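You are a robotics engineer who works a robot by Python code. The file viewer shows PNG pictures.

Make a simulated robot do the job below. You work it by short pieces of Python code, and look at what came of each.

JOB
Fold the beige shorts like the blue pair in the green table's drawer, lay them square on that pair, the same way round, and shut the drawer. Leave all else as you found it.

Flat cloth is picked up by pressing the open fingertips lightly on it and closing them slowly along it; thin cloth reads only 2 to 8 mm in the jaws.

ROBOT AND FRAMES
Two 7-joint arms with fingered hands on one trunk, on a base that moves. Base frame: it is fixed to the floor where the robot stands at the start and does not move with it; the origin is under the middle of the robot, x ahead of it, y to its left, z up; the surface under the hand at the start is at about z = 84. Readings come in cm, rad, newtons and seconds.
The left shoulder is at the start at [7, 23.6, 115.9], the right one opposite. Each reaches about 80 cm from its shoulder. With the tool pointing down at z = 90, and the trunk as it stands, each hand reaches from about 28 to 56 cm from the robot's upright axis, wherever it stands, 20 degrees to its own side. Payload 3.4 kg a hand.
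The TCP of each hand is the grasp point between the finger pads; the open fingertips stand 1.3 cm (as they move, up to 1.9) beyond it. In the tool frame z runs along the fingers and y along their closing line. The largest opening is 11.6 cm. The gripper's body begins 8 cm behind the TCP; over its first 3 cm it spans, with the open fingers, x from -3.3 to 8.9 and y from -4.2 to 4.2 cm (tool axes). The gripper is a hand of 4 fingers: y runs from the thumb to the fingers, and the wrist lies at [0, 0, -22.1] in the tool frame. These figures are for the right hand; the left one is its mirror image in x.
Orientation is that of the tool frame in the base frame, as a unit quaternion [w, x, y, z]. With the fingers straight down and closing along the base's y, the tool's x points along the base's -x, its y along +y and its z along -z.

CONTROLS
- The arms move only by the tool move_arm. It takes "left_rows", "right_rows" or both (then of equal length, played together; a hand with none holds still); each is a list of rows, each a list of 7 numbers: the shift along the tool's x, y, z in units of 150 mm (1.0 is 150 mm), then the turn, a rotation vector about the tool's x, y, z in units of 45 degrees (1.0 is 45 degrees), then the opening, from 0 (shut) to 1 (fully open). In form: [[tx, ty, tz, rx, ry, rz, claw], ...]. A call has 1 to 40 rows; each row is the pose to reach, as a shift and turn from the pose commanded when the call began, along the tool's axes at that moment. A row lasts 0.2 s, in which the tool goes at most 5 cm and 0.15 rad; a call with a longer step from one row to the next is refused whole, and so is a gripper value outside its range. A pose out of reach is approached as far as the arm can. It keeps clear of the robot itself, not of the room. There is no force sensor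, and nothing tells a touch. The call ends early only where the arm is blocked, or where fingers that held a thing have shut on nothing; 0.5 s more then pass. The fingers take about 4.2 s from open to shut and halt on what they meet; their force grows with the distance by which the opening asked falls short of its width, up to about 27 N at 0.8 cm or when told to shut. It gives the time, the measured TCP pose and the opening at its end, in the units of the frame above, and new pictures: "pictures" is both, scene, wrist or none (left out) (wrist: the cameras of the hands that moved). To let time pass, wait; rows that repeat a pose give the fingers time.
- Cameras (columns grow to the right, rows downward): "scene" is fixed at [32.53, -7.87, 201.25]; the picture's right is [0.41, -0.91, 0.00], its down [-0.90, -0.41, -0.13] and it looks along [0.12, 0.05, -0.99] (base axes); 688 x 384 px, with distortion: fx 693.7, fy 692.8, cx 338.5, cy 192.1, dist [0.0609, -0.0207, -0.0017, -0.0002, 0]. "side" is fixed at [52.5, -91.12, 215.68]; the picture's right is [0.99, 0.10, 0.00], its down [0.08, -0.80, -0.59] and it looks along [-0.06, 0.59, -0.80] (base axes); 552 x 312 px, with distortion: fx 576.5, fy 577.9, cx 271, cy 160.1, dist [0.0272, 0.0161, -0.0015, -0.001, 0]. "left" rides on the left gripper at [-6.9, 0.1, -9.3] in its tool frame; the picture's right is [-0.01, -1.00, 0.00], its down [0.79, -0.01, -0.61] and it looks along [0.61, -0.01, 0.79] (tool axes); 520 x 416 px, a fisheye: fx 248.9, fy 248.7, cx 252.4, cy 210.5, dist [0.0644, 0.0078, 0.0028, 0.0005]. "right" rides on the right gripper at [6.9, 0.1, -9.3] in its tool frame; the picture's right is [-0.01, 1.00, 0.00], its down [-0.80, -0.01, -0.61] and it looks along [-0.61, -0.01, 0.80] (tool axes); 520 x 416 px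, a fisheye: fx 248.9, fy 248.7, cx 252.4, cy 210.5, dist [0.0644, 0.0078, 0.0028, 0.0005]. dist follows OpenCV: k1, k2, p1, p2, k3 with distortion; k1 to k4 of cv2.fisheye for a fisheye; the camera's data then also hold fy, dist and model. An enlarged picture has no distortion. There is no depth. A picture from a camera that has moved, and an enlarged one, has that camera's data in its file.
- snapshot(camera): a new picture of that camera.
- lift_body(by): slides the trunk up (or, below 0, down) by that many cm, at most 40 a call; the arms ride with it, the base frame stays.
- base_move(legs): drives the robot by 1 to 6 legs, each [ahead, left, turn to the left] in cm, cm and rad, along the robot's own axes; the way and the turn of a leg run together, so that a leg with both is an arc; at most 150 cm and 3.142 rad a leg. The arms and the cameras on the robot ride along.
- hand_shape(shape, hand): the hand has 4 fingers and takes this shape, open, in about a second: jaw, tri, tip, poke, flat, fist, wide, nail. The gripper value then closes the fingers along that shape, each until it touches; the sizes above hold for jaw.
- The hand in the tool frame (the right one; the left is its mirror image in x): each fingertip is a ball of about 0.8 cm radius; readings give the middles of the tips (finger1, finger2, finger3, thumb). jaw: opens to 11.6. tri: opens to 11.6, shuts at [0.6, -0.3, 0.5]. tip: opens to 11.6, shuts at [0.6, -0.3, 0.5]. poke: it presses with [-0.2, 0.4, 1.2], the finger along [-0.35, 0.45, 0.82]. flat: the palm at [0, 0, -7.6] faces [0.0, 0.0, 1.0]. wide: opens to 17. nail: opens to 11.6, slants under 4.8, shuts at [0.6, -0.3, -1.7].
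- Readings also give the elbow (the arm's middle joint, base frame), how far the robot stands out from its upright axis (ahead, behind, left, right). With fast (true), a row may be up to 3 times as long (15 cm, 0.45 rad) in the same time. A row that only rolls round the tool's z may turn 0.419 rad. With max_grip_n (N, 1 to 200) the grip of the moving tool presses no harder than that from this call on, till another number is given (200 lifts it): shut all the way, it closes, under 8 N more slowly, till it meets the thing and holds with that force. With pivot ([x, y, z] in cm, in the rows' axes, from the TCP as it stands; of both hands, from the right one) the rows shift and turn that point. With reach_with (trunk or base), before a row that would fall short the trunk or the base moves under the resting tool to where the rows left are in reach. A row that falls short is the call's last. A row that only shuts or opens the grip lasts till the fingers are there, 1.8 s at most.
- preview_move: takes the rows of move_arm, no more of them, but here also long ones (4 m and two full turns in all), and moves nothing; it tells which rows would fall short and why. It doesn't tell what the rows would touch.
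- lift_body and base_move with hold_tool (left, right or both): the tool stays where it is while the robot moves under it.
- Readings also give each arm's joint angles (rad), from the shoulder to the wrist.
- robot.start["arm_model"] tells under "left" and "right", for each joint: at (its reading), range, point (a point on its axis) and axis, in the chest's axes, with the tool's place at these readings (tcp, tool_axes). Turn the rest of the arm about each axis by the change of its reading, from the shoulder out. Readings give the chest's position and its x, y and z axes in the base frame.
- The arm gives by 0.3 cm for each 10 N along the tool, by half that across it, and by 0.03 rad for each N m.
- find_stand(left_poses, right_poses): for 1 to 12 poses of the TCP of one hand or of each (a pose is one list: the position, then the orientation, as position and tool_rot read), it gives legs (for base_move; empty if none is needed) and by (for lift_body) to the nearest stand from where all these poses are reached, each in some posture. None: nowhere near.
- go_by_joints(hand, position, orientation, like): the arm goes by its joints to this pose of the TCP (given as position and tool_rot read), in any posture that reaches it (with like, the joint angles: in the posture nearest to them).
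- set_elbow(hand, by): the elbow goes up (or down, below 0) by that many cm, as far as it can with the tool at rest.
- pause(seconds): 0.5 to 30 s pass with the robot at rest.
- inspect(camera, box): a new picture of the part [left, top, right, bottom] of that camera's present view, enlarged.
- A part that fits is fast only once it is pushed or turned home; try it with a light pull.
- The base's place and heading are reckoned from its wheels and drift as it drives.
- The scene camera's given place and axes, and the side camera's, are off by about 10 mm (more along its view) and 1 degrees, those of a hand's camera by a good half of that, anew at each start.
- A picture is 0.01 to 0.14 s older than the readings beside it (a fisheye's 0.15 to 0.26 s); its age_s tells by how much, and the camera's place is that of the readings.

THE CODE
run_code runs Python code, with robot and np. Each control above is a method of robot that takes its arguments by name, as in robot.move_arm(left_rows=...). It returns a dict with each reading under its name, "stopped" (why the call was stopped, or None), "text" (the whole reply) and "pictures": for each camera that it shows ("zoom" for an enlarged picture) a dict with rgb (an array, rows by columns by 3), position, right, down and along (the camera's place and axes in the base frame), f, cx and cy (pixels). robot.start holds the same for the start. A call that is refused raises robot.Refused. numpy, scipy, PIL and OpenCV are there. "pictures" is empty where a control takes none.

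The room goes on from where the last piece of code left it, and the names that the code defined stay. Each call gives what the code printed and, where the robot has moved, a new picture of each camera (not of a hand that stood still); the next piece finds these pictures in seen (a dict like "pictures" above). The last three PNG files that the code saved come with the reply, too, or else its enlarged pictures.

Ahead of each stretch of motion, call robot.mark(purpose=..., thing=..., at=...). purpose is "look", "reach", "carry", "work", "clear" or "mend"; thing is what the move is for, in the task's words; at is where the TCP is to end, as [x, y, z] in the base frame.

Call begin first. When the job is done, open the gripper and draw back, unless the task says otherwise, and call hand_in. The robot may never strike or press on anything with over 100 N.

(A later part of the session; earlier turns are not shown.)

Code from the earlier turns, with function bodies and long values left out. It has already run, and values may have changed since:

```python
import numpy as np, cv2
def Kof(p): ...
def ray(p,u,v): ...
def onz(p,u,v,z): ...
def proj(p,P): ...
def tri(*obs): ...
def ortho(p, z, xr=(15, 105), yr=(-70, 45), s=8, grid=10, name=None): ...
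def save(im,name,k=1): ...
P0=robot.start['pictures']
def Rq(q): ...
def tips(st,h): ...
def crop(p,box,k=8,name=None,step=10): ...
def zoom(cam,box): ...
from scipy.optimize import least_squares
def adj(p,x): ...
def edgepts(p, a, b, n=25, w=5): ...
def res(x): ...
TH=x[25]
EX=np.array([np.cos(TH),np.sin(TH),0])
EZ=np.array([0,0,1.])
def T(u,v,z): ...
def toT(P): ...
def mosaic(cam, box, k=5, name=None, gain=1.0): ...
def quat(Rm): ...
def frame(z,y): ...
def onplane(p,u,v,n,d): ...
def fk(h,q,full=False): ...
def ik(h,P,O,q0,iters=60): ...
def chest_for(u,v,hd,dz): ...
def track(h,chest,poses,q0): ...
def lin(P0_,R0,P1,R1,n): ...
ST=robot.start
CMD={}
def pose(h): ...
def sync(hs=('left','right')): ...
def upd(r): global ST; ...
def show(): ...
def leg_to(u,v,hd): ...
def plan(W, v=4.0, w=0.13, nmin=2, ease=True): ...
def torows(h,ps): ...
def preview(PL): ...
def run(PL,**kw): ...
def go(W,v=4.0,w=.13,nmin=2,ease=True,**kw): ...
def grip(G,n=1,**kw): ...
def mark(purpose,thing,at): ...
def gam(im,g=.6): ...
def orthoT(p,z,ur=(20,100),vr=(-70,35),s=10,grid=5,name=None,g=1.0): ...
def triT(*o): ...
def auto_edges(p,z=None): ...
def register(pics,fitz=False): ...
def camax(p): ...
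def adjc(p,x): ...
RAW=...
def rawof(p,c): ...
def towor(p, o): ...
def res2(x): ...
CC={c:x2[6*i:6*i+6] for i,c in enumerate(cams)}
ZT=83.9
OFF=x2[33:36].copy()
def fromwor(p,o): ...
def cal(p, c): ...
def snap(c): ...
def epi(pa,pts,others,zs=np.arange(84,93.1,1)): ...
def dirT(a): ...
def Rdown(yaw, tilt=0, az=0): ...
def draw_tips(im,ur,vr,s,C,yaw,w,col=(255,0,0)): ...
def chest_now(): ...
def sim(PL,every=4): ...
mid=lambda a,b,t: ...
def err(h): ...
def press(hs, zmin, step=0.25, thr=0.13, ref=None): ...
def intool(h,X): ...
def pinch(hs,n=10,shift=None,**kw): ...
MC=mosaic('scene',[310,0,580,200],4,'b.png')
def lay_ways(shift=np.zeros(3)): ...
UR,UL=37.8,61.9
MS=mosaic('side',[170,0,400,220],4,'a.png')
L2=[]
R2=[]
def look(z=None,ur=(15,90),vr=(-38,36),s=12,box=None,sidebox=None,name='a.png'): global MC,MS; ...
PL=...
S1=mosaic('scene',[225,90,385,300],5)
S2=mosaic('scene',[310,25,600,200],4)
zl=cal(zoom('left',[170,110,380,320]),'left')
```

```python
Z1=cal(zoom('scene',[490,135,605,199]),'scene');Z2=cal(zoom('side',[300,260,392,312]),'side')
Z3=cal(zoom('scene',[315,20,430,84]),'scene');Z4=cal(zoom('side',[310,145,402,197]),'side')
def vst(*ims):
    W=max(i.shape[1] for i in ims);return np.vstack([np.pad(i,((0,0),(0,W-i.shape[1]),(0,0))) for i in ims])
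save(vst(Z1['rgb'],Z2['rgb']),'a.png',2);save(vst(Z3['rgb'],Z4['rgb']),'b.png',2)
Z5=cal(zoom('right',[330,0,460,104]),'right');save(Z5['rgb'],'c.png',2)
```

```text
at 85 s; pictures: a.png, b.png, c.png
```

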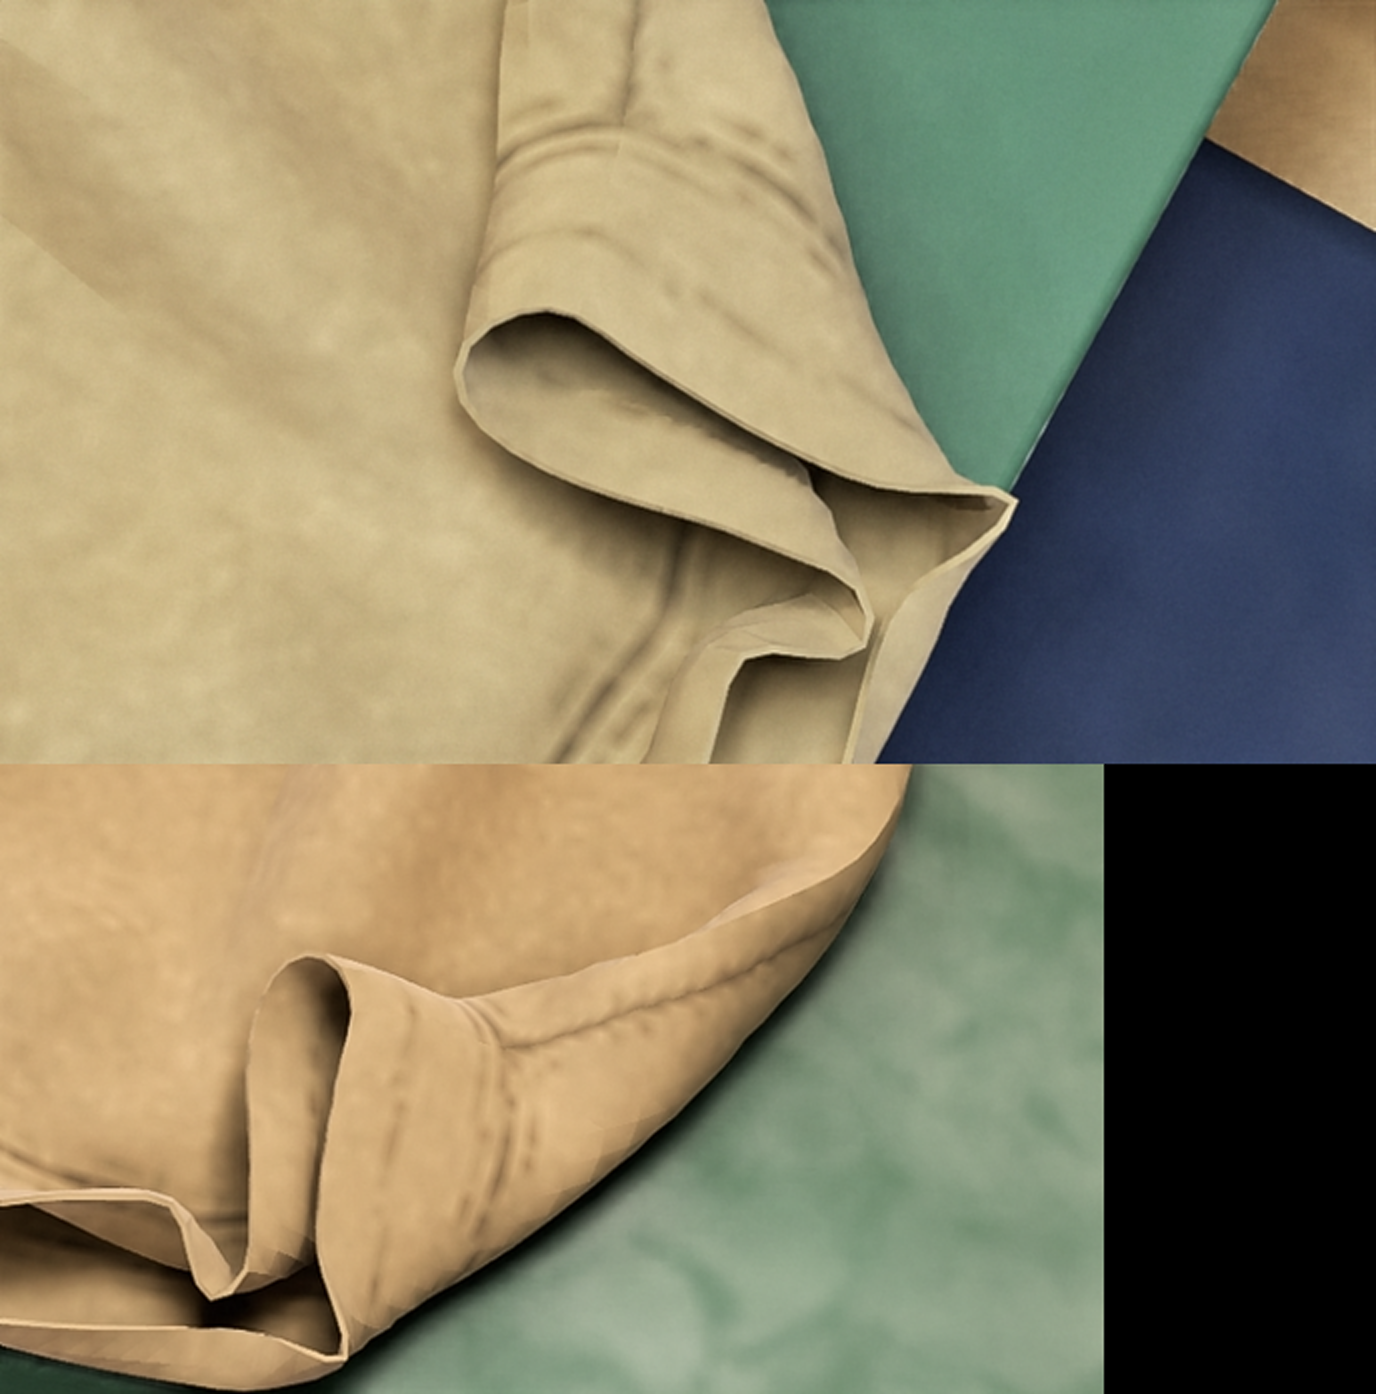

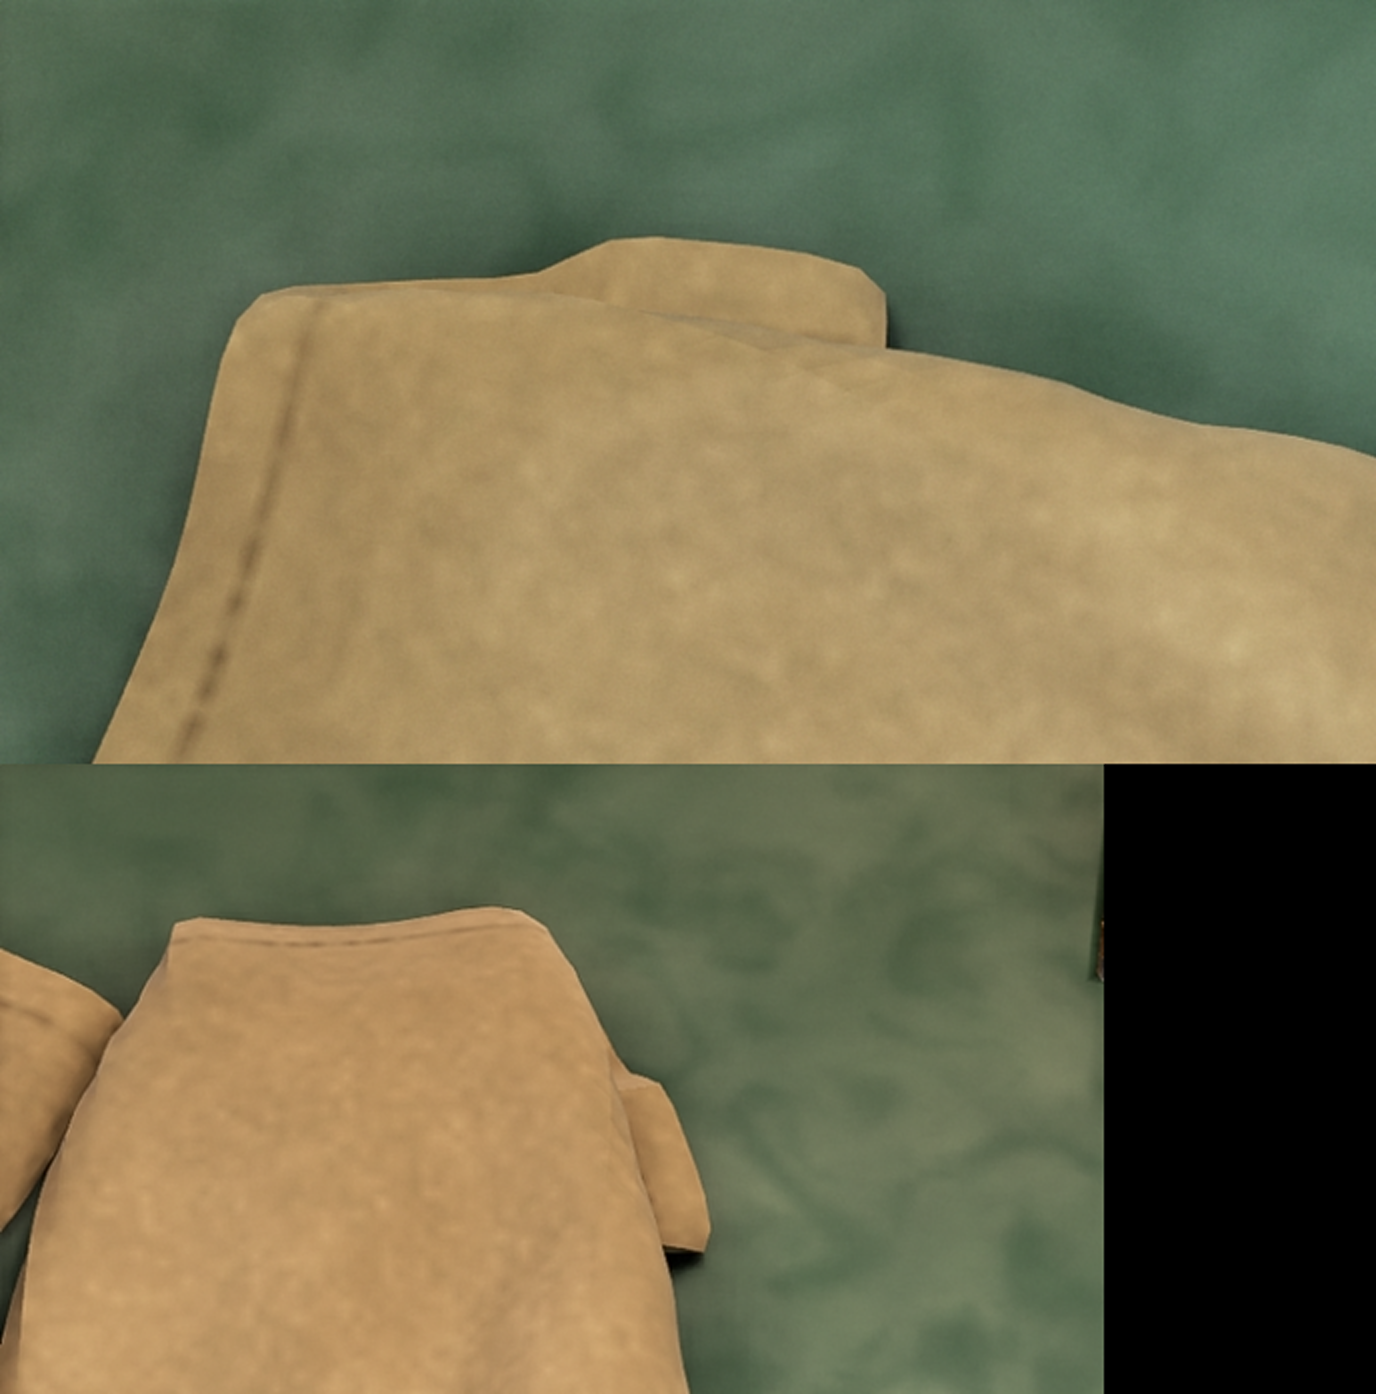

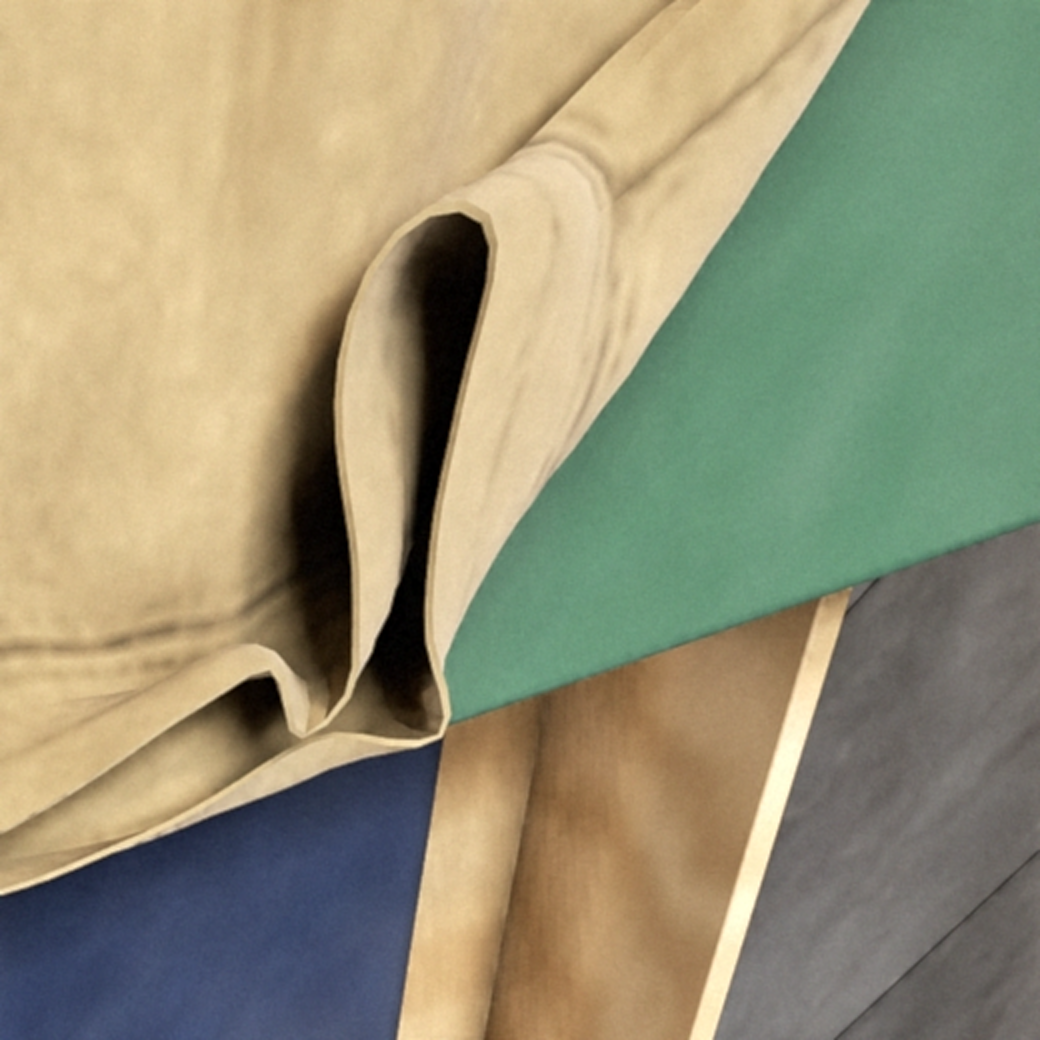

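```python
def h2(p,x,y): return (p,x/2,y/2)
print('loop end',triT(h2(Z1,470,345),h2(Z2,312,955-764),h2(Z5,450,205)))
print('seam at edge',triT(h2(Z1,555,310),h2(Z2,352,1005-764),h2(Z5,495,255)))
print('seam at band',triT(h2(Z1,620,128),h2(Z2,503,1048-764),h2(Z5,610,198)))
print('fold outer',triT(h2(Z1,1015,500),h2(Z2,345,1360-764),h2(Z5,445,738)))
print('fold inner',triT(h2(Z1,865,650),h2(Z2,213,1298-764),h2(Z5,303,736)))
print('inner mid',triT(h2(Z1,600,495),h2(Z2,250,1090-764),h2(Z5,337,420)))
print('hem corner',triT(h2(Z3,885,293),h2(Z4,707,1250-764)),triT(h2(Z3,612,240),h2(Z4,657,1083-764)))
print('hem fold',triT(h2(Z3,240,318),h2(Z4,495,907-764)))
for x,y in [(885,348),(780,345),(620,305),(1060,380)]: print([toT(onz(Z3,x/2,y/2,z)).round(1) for z in (84.5,87)])
```

```text
loop end ([63.76, -21.9, 87.84], 0.1)
seam at edge ([64.76, -22.69, 87.71], 0.07)
seam at band ([67.86, -22.38, 86.4], 0.1)
fold outer ([65.84, -29.72, 86.91], 0.11)
fold inner ([63.05, -28.92, 86.49], 0.09)
inner mid ([63.04, -24.39, 86.66], 0.28)
hem corner ([70.84, 8.97, 84.36], 0.04) ([69.14, 12.67, 85.38], 0.1)
hem fold ([64.98, 16.53, 86.0], 0.34)
[array([70.1,  8.6, 84.5]), array([69.3,  8.3, 87. ])]
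[array([69.4,  9.9, 84.5]), array([68.6,  9.6, 87. ])]
[array([68.7, 12.2, 84.5]), array([67.9, 11.9, 87. ])]
[array([71. ,  6.1, 84.5]), array([70.2,  5.9, 87. ])]
at 85 s; pictures: none, as the robot has not moved
```

```python
obs=[(adjc(P0['side'],CC['side']),uv) for uv in [(252,20),(280,70),(320,86),(365,75),(383,40)]]+[(adjc(P0['scene'],CC['scene']),uv) for uv in [(0,113),(60,110),(120,85),(160,40),(170,5)]]
prr=cal(RAW[6][2],'right');obs+=[(prr,uv) for uv in [(398,110),(467,26),(440,178),(410,150),(420,50)]]
def fr(x):
    c=x[:3];n=np.array([x[3],-1,x[4]]);n=T(*n)/np.linalg.norm(n);c=T(*c);o=[]
    for p,uv in obs: o.append(np.linalg.norm(onplane(p,*uv,n,n@c)-c)-x[5])
    return np.array(o)
s=least_squares(fr,[47,51,99,0,0,20],loss='soft_l1');print(s.x,s.fun.round(1));FAN=s.x
pl0=adjc(P0['left'],CC['left'])
for xx in (8,12,15): print('chest bottom',onplane(pl0,270,364,np.array([1.,0,0]),xx).round(1))
FN=np.array([FAN[3],-1,FAN[4]]);FN/=np.linalg.norm(FN)
def fan_gap(P):
    d=toT(P)-FAN[:3];a=d@FN;r=np.linalg.norm(d-a*FN);th=np.linspace(0,np.pi/2,30)
    return float(np.min(np.hypot(FAN[5]*np.sin(th)**.6-r,7*np.cos(th)**.6-abs(a))))
print(fan_gap(ST['left_elbow']),fan_gap(T(31.5,42.6,112)),fan_gap(T(33,37,120)))
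```

```text
[47.634 54.939 99.762 -0.213  0.415 21.666] [ 0.  -0.3 -0.4  0.7 -0.5 -0.  -0.3  0.4  0.4 -0.7  0.   0.3  0.1  0.2
 -0.1]
chest bottom [  8.    4.6 100.1]
chest bottom [ 12.    4.8 101.4]
chest bottom [ 15.    5.1 102.4]
21.862378408635326 12.383734007650258 20.232974238953982
at 85 s; pictures: none, as the robot has not moved
```

```python
mark('reach',"the beige shorts' far corners",T(68,-6,88))
upd(robot.base_move(legs=[leg_to(9.8,-3.0,TH)]));upd(robot.lift_body(by=-8));sync();show()
def reg(pics):
    # pics: calibrated hand pictures (odometry frame); refit the stand's offset from the table edges
    ob=[(p,k,uv) for p in pics for k,uv in auto_edges(p)]
    D={'R':-30.32,'L':32.01,'N':21.77,'F':101.89}
    def f(x):
        o=[]
        for p,k,uv in ob:
            q=toT(onz(towor(p,x),*uv,83.85));ax=1 if k in'RL' else 0
            q=np.array([q[0]+.002*q[1],q[1]-.002*q[0]])
            dist=np.linalg.norm(onz(p,*uv,ZT)-p['position']);o.append((q[ax]-D[k])/(.15+dist**2/p['f']/(p['position'][2]-ZT)))
        return np.r_[o,(x-OFF)/[1,1,.01]]
    s=least_squares(f,OFF.copy(),loss='cauchy');print('offset',s.x.round(3),{k:sum(1 for o in ob if o[1]==k) for k in 'RLNF'});return s.x
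pl=snap('left');pr=snap('right');o=reg([pl,pr])
print(triT((pr,*(proj(pr,T(63.76,-21.9,87.84))[0])),(pl,*(proj(pl,T(63.76,-21.9,87.84))[0]))))
im=pr['rgb'].copy()
for u,v in proj(pr,[T(63.76,-21.9,87.84),T(65.84,-29.72,86.91),T(63.05,-28.92,86.49)]): cv2.circle(im,(int(u+.5),int(v+.5)),1,(255,0,0),-1)
save(im,'a.png',2)
```

```text
left T [52.59 18.26 92.12] cmd-err [0. 0. 0.] rot-err 0.0 w 4.78 q [2.01, 1.0, -1.87, 2.01, -1.33, 1.55, 0.18] elb [ 33.  42. 114.]
right T [ 56.36 -30.82  92.98] cmd-err [0. 0. 0.] rot-err 0.0 w 4.76 q [2.08, 1.12, -1.93, 1.96, 1.7, -1.48, 1.08] elb [ 30. -51. 114.]
base [10.  -3.3] -0.004 chest z 107.94 t 88.0
offset [-0.71  -0.21   0.006] {'R': 13, 'L': 14, 'N': 7, 'F': 0}
([63.76, -21.9, 87.84], 0.0)
at 88 s; pictures: scene, right, left, side, a.png
```

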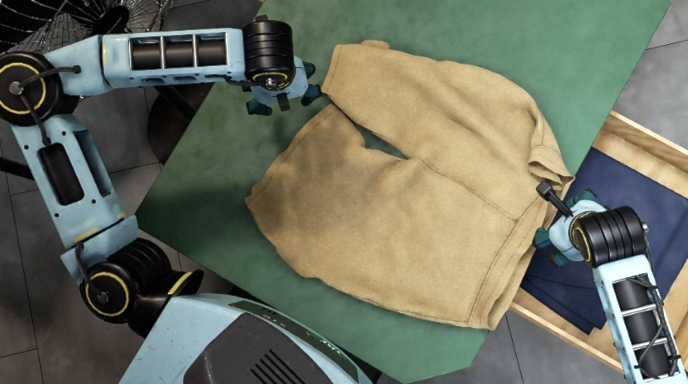

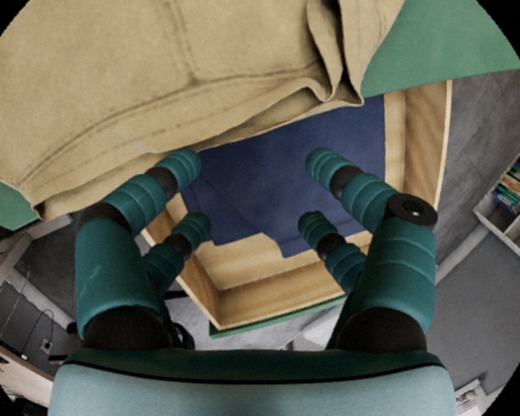

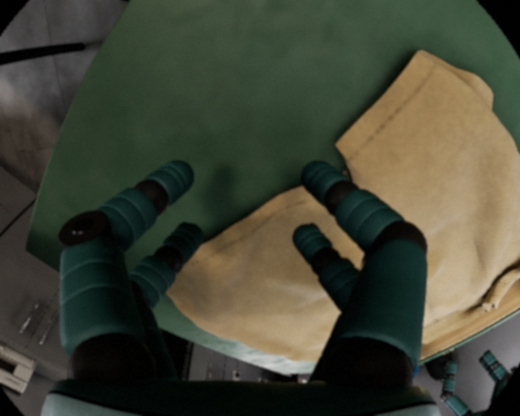

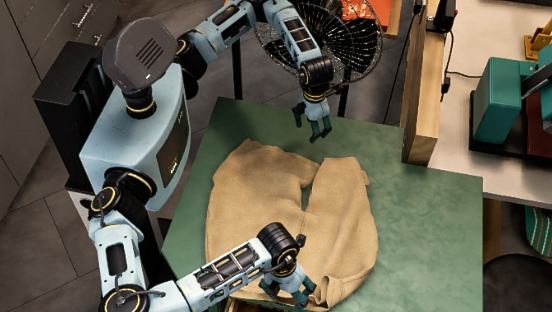

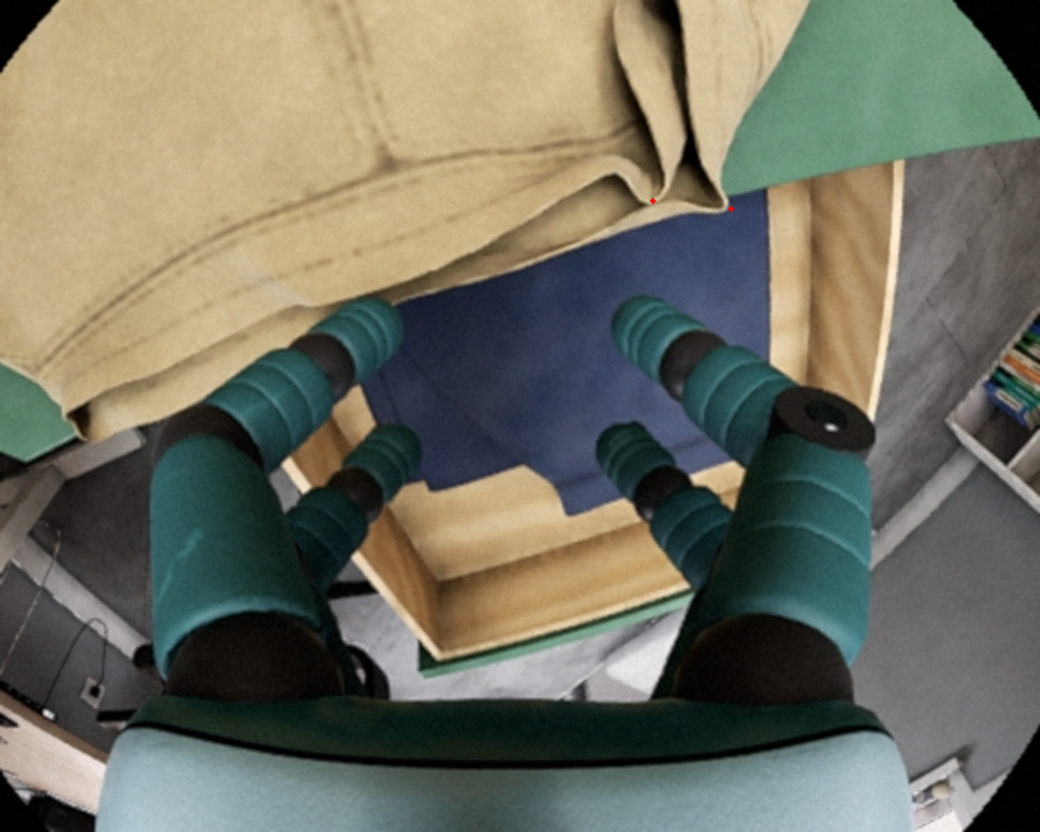

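```python
OFF=np.array([-.6,-.12,.006])
RR=Rdown(0,50,0);GR=T(64.7,-24.4,87.8)
RL=Rdown(115,6,25);GL=T(72.0,11.0,86.9)
PL=plan({'right':[(T(57.5,-26.5,92),mid(CMD['right'][1],RR,.7),.34),(GR-4.5*EX+.8*EZ,RR,.31)],'left':[(T(65,13.5,93),mid(CMD['left'][1],RL,.7),.4),(GL+2.5*EZ,RL,.4)]},v=3)
sim(PL);preview(PL);run(PL,pictures='wrist');show()
pl=snap('left');pr=snap('right');save(gam(pl['rgb'],.9),'a.png',2);save(pr['rgb'],'b.png',2)
```

```text
right 3 [ 57. -28.  92.] [ 2.08  1.2  -1.97  2.27  1.31 -1.29  1.24] err 0.0 elb [ 28. -52. 113.] 30
right 7 [ 60. -25.  89.] [ 1.92  1.15 -2.09  2.39  0.65 -1.14  1.52] err 0.0 elb [ 30. -51. 111.] 27
right 8 [ 60. -24.  89.] [ 1.89  1.14 -2.1   2.38  0.57 -1.13  1.55] err 0.0 elb [ 30. -51. 111.] 27
left 3 [61. 15. 93.] [ 1.94  0.7  -1.84  1.6  -1.34  1.53 -0.09] err 0.0 elb [ 39.  36. 115.] 44
left 7 [71. 11. 90.] [ 1.79  0.34 -1.84  1.03 -1.38  1.47 -0.46] err 0.01 elb [ 43.  27. 113.] 53
left 8 [72. 11. 89.] [ 1.77  0.3  -1.84  0.95 -1.39  1.46 -0.5 ] err 0.0 elb [ 44.  25. 112.] 54
every row is in reach
left fingertips at the last pose, as now bent (base frame): [[73.7, 5.9, 89.1], [70.1, 4.7, 88.7], [72.1, -1.4, 88.7], [75.6, -0.2, 89.0]]
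right fingertips at the last pose, as now bent (base frame): [[59.5, -30.0, 90.7], [58.9, -33.8, 90.7], [54.9, -33.3, 85.8], [55.4, -29.5, 85.8]]
left T [71.99 10.98 89.29] cmd-err [-0.01 -0.02 -0.11] rot-err 0.005 w 4.62 q [1.78, 0.31, -1.85, 0.98, -1.38, 1.46, -0.49] elb [ 44.  26. 113.]
right T [ 60.19 -24.47  88.58] cmd-err [-0.01 -0.07 -0.02] rot-err 0.003 w 3.61 q [1.9, 1.14, -2.11, 2.39, 0.58, -1.14, 1.56] elb [ 30. -51. 111.]
base [10.  -3.3] -0.004 chest z 107.78 t 90.4
at 90 s; pictures: scene, right, left, side, a.png, b.png
```

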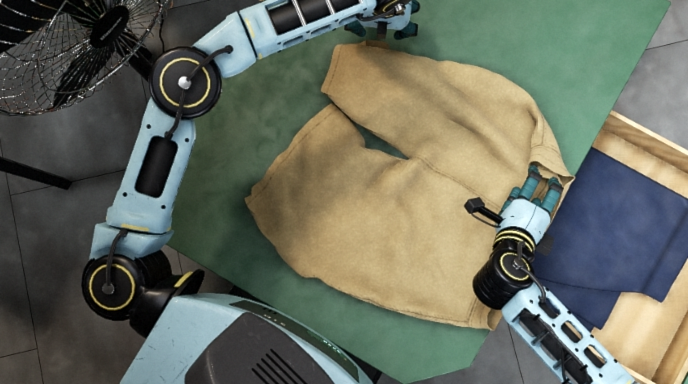

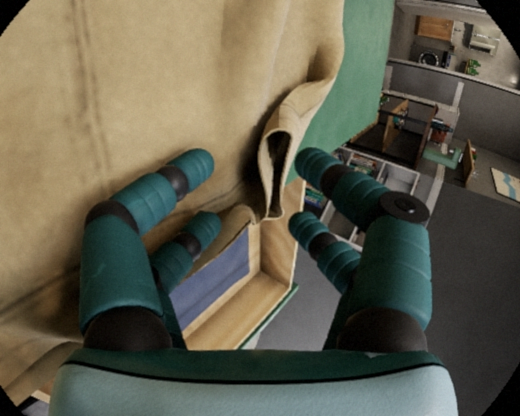

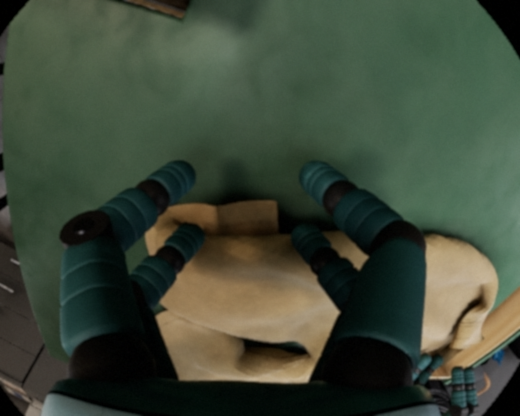

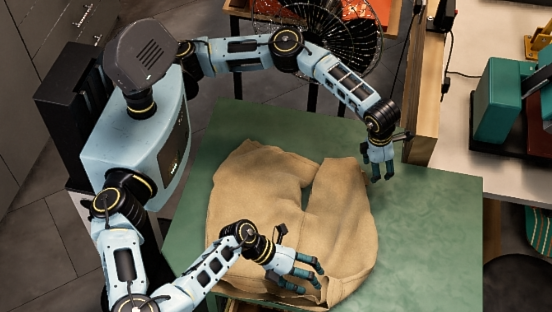

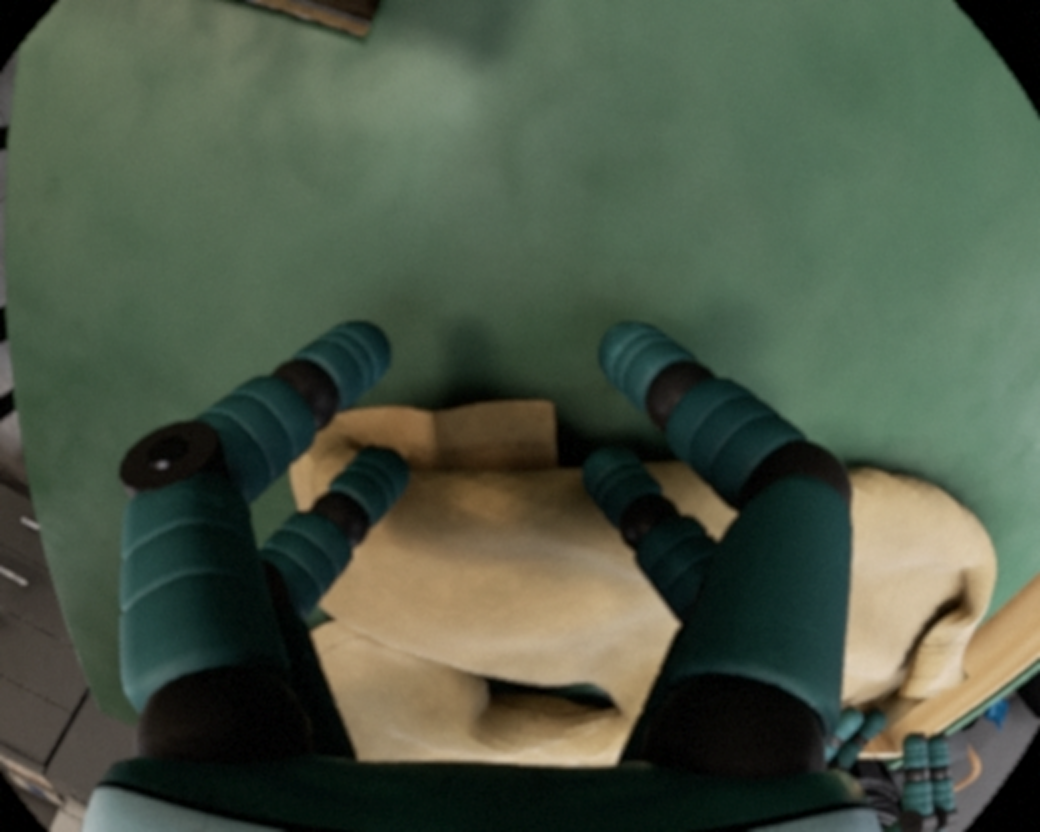

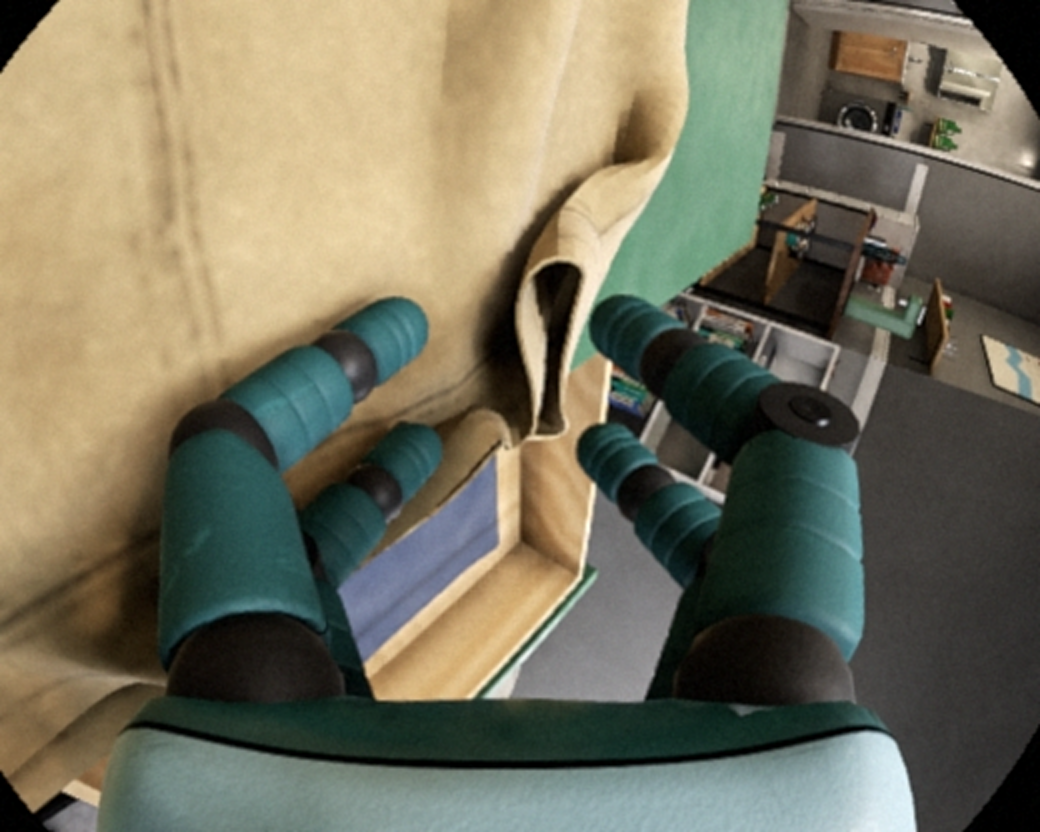

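```python
GR=T(65.0,-24.4,87.75);D25=dirT(25)
GL0=T(71.9,10.2,86.5);GL1=GL0-4.8*D25;RL=Rdown(115)
PL=plan({'right':[(GR-2.8*EX+.1*EZ,RR,.31),(GR-1.2*EX,RR,.31),(GR,RR,.31)],'left':[(GL0,Rdown(115,3,25),.38),(GL0-2.4*D25-.1*EZ,RL,.38),(GL1-.1*EZ,RL,.38)]},v=1.0)
preview(PL);run(PL);show()
pl=snap('left');pr=snap('right');save(gam(pl['rgb'],.8),'a.png',2);save(pr['rgb'],'b.png',2)
```

```text
every row is in reach
left fingertips at the last pose, as now bent (base frame): [[68.9, 3.5, 85.8], [65.3, 2.3, 85.9], [67.2, -3.6, 85.9], [70.8, -2.4, 85.8]]
right fingertips at the last pose, as now bent (base frame): [[63.9, -30.6, 89.4], [63.4, -34.3, 89.4], [60.1, -33.9, 85.4], [60.5, -30.1, 85.4]]
left T [67.61  8.18 86.28] cmd-err [ 0.06  0.01 -0.12] rot-err 0.006 w 4.49 q [1.74, 0.35, -1.84, 1.15, -1.34, 1.45, -0.37] elb [ 43.  27. 112.]
right T [ 65.02 -24.41  87.69] cmd-err [ 0.02 -0.01 -0.06] rot-err 0.003 w 3.61 q [1.85, 1.03, -2.07, 2.2, 0.61, -1.05, 1.52] elb [ 33. -49. 111.]
base [10.  -3.3] -0.004 chest z 107.77 t 93.0
at 93 s; pictures: scene, right, left, side, a.png, b.png
```

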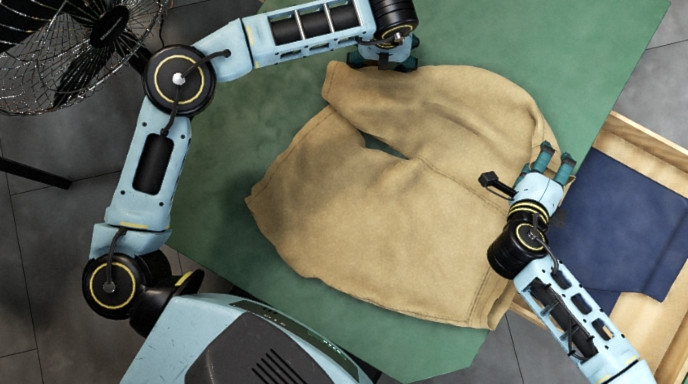

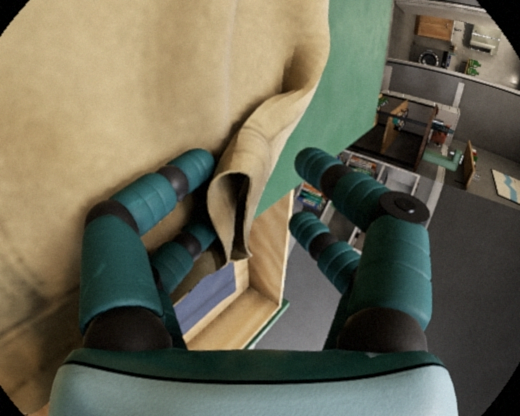

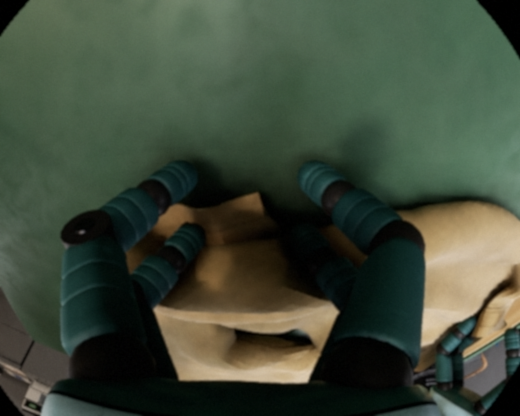

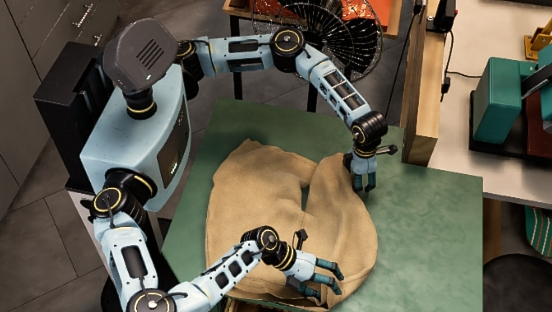

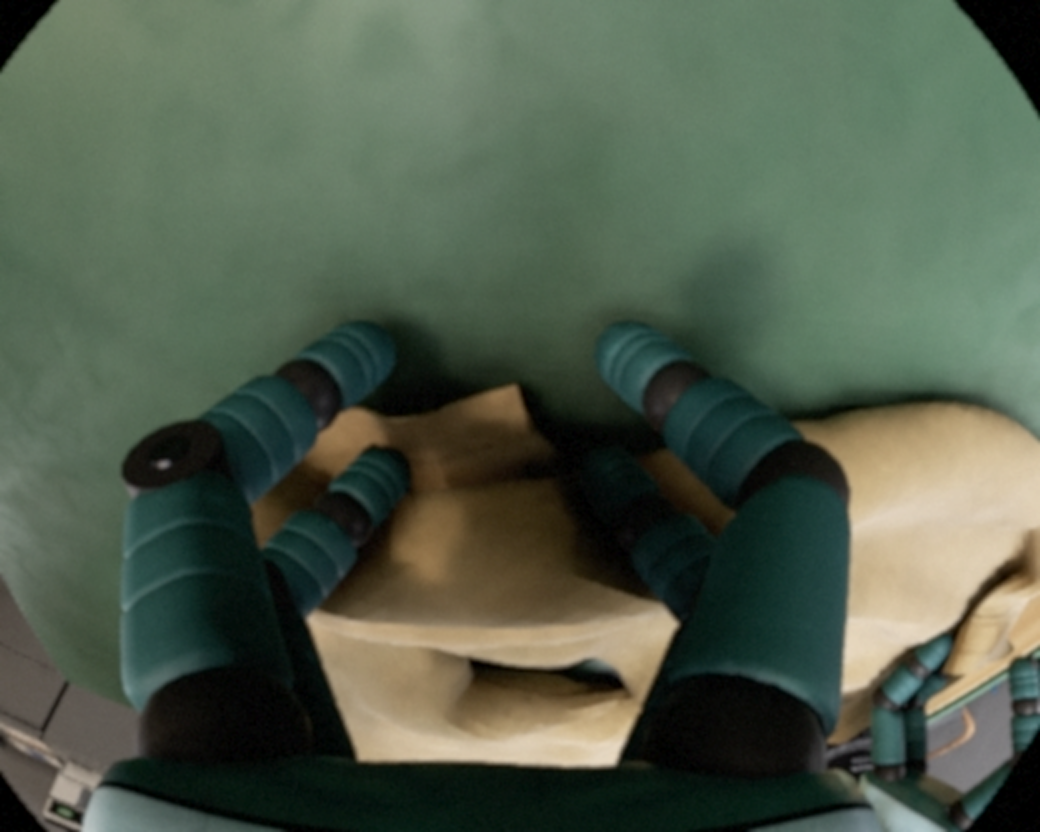

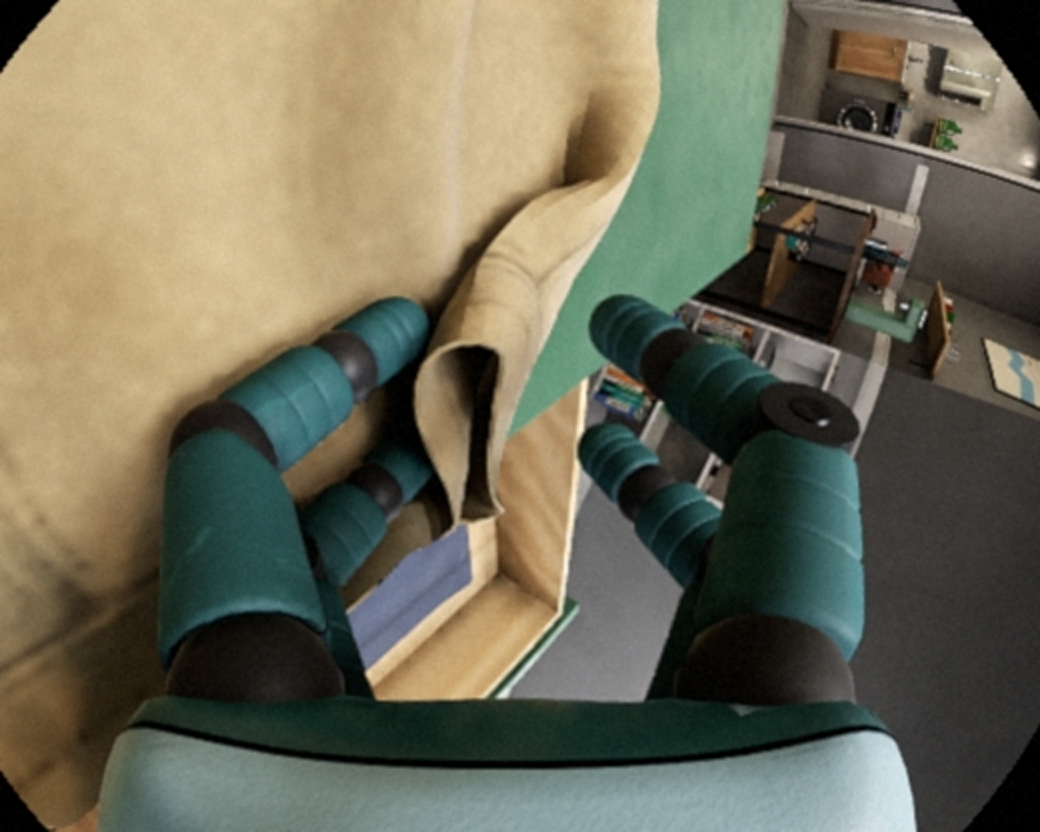

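```python
for n,uv,z in [('corner',(258,192),85),('hem',(205,207),85),('hemL',(176,204),85),('side',(277,228),84.6),('foldL',(208,246),85.5),('foldR',(277,240),85.5)]:
    print(n,intool('left',onz(pl,*uv,z)))
print(ST['left_fingertips'])
zl=cal(zoom('left',[150,150,350,330]),'left');save(gam(zl['rgb'],.55),'a.png',2)
Z4=cal(zoom('side',[320,145,412,197]),'side');Z3=cal(zoom('scene',[320,30,435,94]),'scene');save(gam(vst(Z3['rgb'],Z4['rgb']),.8),'b.png',2)
```

```text
corner [-0.51 -0.19  1.28]
hem [0.48 2.64 1.3 ]
hemL [0.31 4.24 1.3 ]
side [ 2.24 -1.39  1.67]
foldL [2.94 2.65 0.79]
foldR [ 2.36 -1.33  0.77]
[[-1.9, 3.11, 0.49], [1.84, 2.95, 0.43], [1.95, -2.91, 0.34], [-1.77, -3.06, 0.48]]
at 93 s; pictures: a.png, b.png
```

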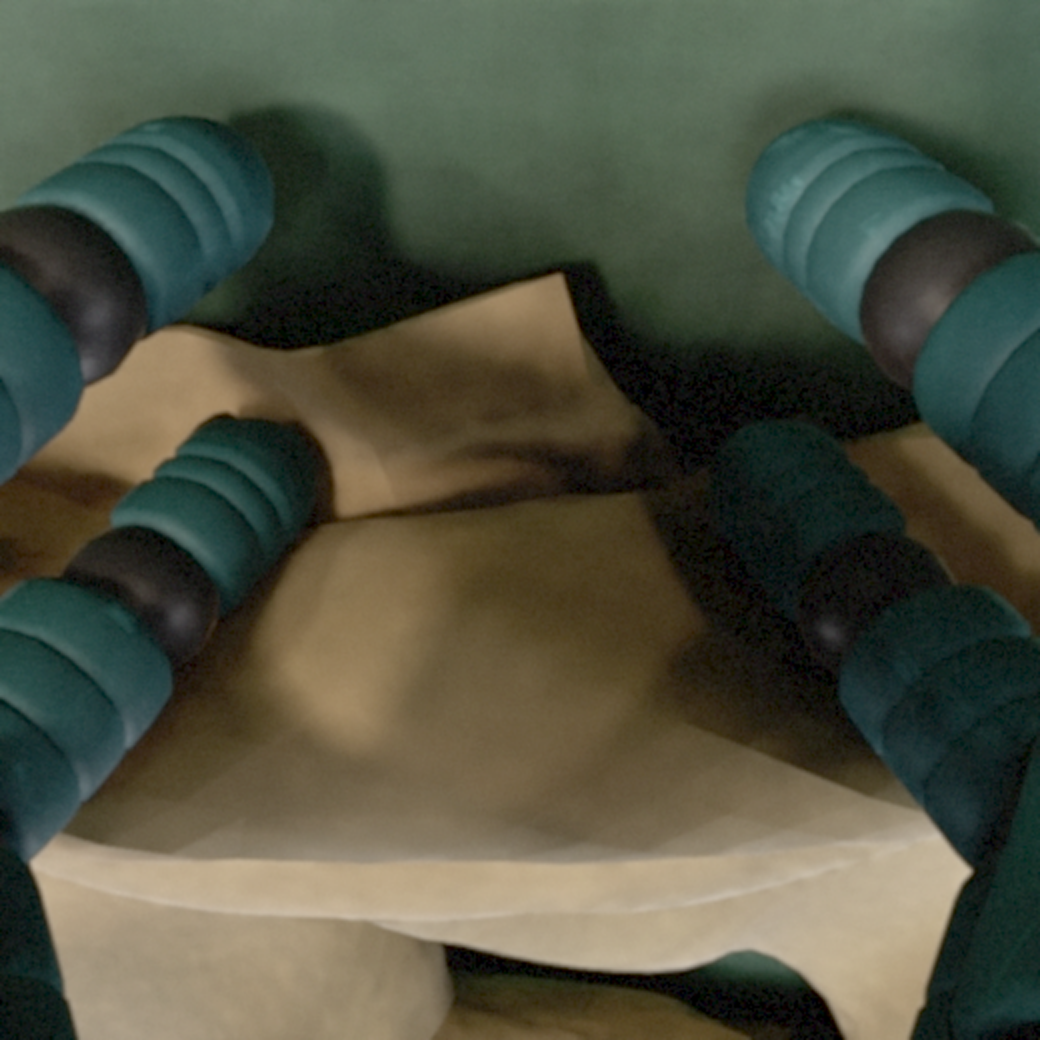

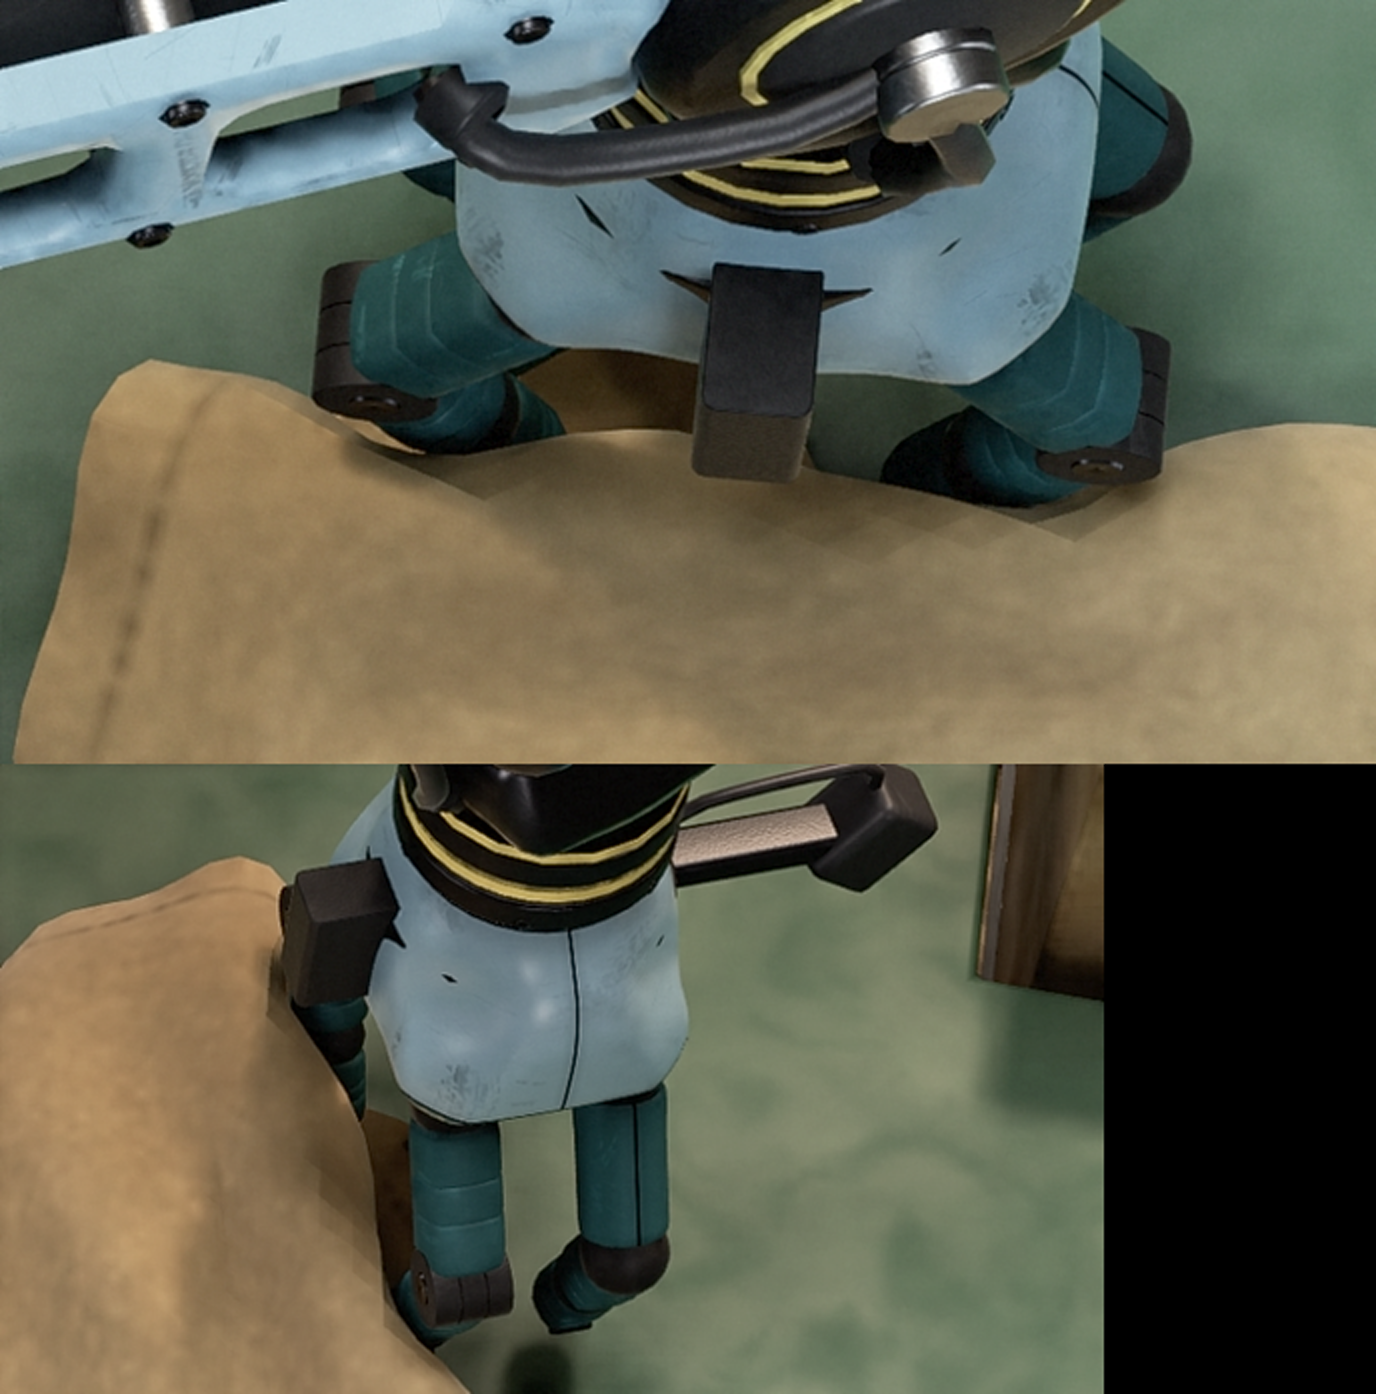

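```python
ZR=RR.as_matrix()[:,2]
go({'left':[(GL1+.15*D25-1.1*EZ,RL,.38)],'right':[(GR+.5*EX-.1*EZ,RR,.28)]},v=.6,ease=False);print(err('left'),err('right'))
press(['left'],84.9,step=.2,thr=.1,ref={'left':-.08})
pinch(['left','right'],10,shift={'right':.6*ZR-.3*EZ,'left':.2*D25});show();print(ST['left_fingertips'],ST['right_fingertips'])
save(gam(zoom('left',[150,140,350,330])['rgb'],.55),'a.png',2);save(gam(zoom('right',[160,110,350,300])['rgb'],.8),'b.png',2)
```

```text
[ 0.007 -0.014  0.01 ] [-0.002 -0.034 -0.09 ]
[('left', np.float64(85.2), [0.01, -0.0, 0.21], 4.46, np.float64(0.46))]
STOPPED: stopped in row 4 (left hand): the held thing left the tool; the commanded pose is now the measured one
clock: 97.8
left_position: [68.28, -0.15, 85.5]
left_tool_rot: [-0.001, -0.156, 0.988, 0.003]
left_gripper_width: 2.85
left_shape: jaw
left_fingertips: [[-1.93, 2.07, 0.46], [1.81, 2.5, 0.45], [1.94, -2.24, 0.43], [-1.79, -2.13, 0.36]]
left_joint angles: [1.724, 0.342, -1.84, 1.124, -1.349, 1.445, -0.386]
left_elbow: [46.51, 21.1, 111.1]
right_position: [62.23, -32.3, 87.3]
right_tool_rot: [0.316, 0.68, 0.6, 0.28]
right_gripper_width: 1.98
right_shape: jaw
right_fingertips: [[1.88, 1.66, 0.38], [-1.95, 1.62, 0.5], [-1.87, -1.79, 0.43], [1.95, -1.71, 0.44]]
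right_joint angles: [1.836, 1.021, -2.07, 2.166, 0.602, -1.031, 1.524]
right_elbow: [26.9, -52.8, 110.8]
left joints allow a turn about the tool's z of: [2.618, -3.491]
right joints allow a turn about the tool's z of: [1.745, -4.712]
trunk travel left (down, up): [-58.5, 35.5]
robot x, y, heading: [9.55, -4.45, -0.127]
stands out: [67.0, 26.0, 37.0, 53.0]
chest position: [9.79, -4.77, 107.77]
chest axes: [[0.9922, -0.1245, -0.0026], [0.1245, 0.9922, 0.001], [0.0025, -0.0013, 1.0]]
stopped in row 4 (left hand): the held thing left the tool; the commanded pose is now the measured one
left T [67.8   8.11 85.5 ] cmd-err [0. 0. 0.] rot-err 0.0 w 2.85 q [1.72, 0.34, -1.84, 1.12, -1.35, 1.44, -0.39] elb [ 44.  27. 111.]
right T [ 65.68 -24.53  87.3 ] cmd-err [0. 0. 0.] rot-err 0.0 w 1.98 q [1.84, 1.02, -2.07, 2.17, 0.6, -1.03, 1.52] elb [ 33. -49. 111.]
base [10.  -3.3] -0.006 chest z 107.77 t 97.8
[[-1.93, 2.07, 0.46], [1.81, 2.5, 0.45], [1.94, -2.24, 0.43], [-1.79, -2.13, 0.36]] [[1.88, 1.66, 0.38], [-1.95, 1.62, 0.5], [-1.87, -1.79, 0.43], [1.95, -1.71, 0.44]]
at 98 s; pictures: scene, right, left, side, a.png, b.png
```

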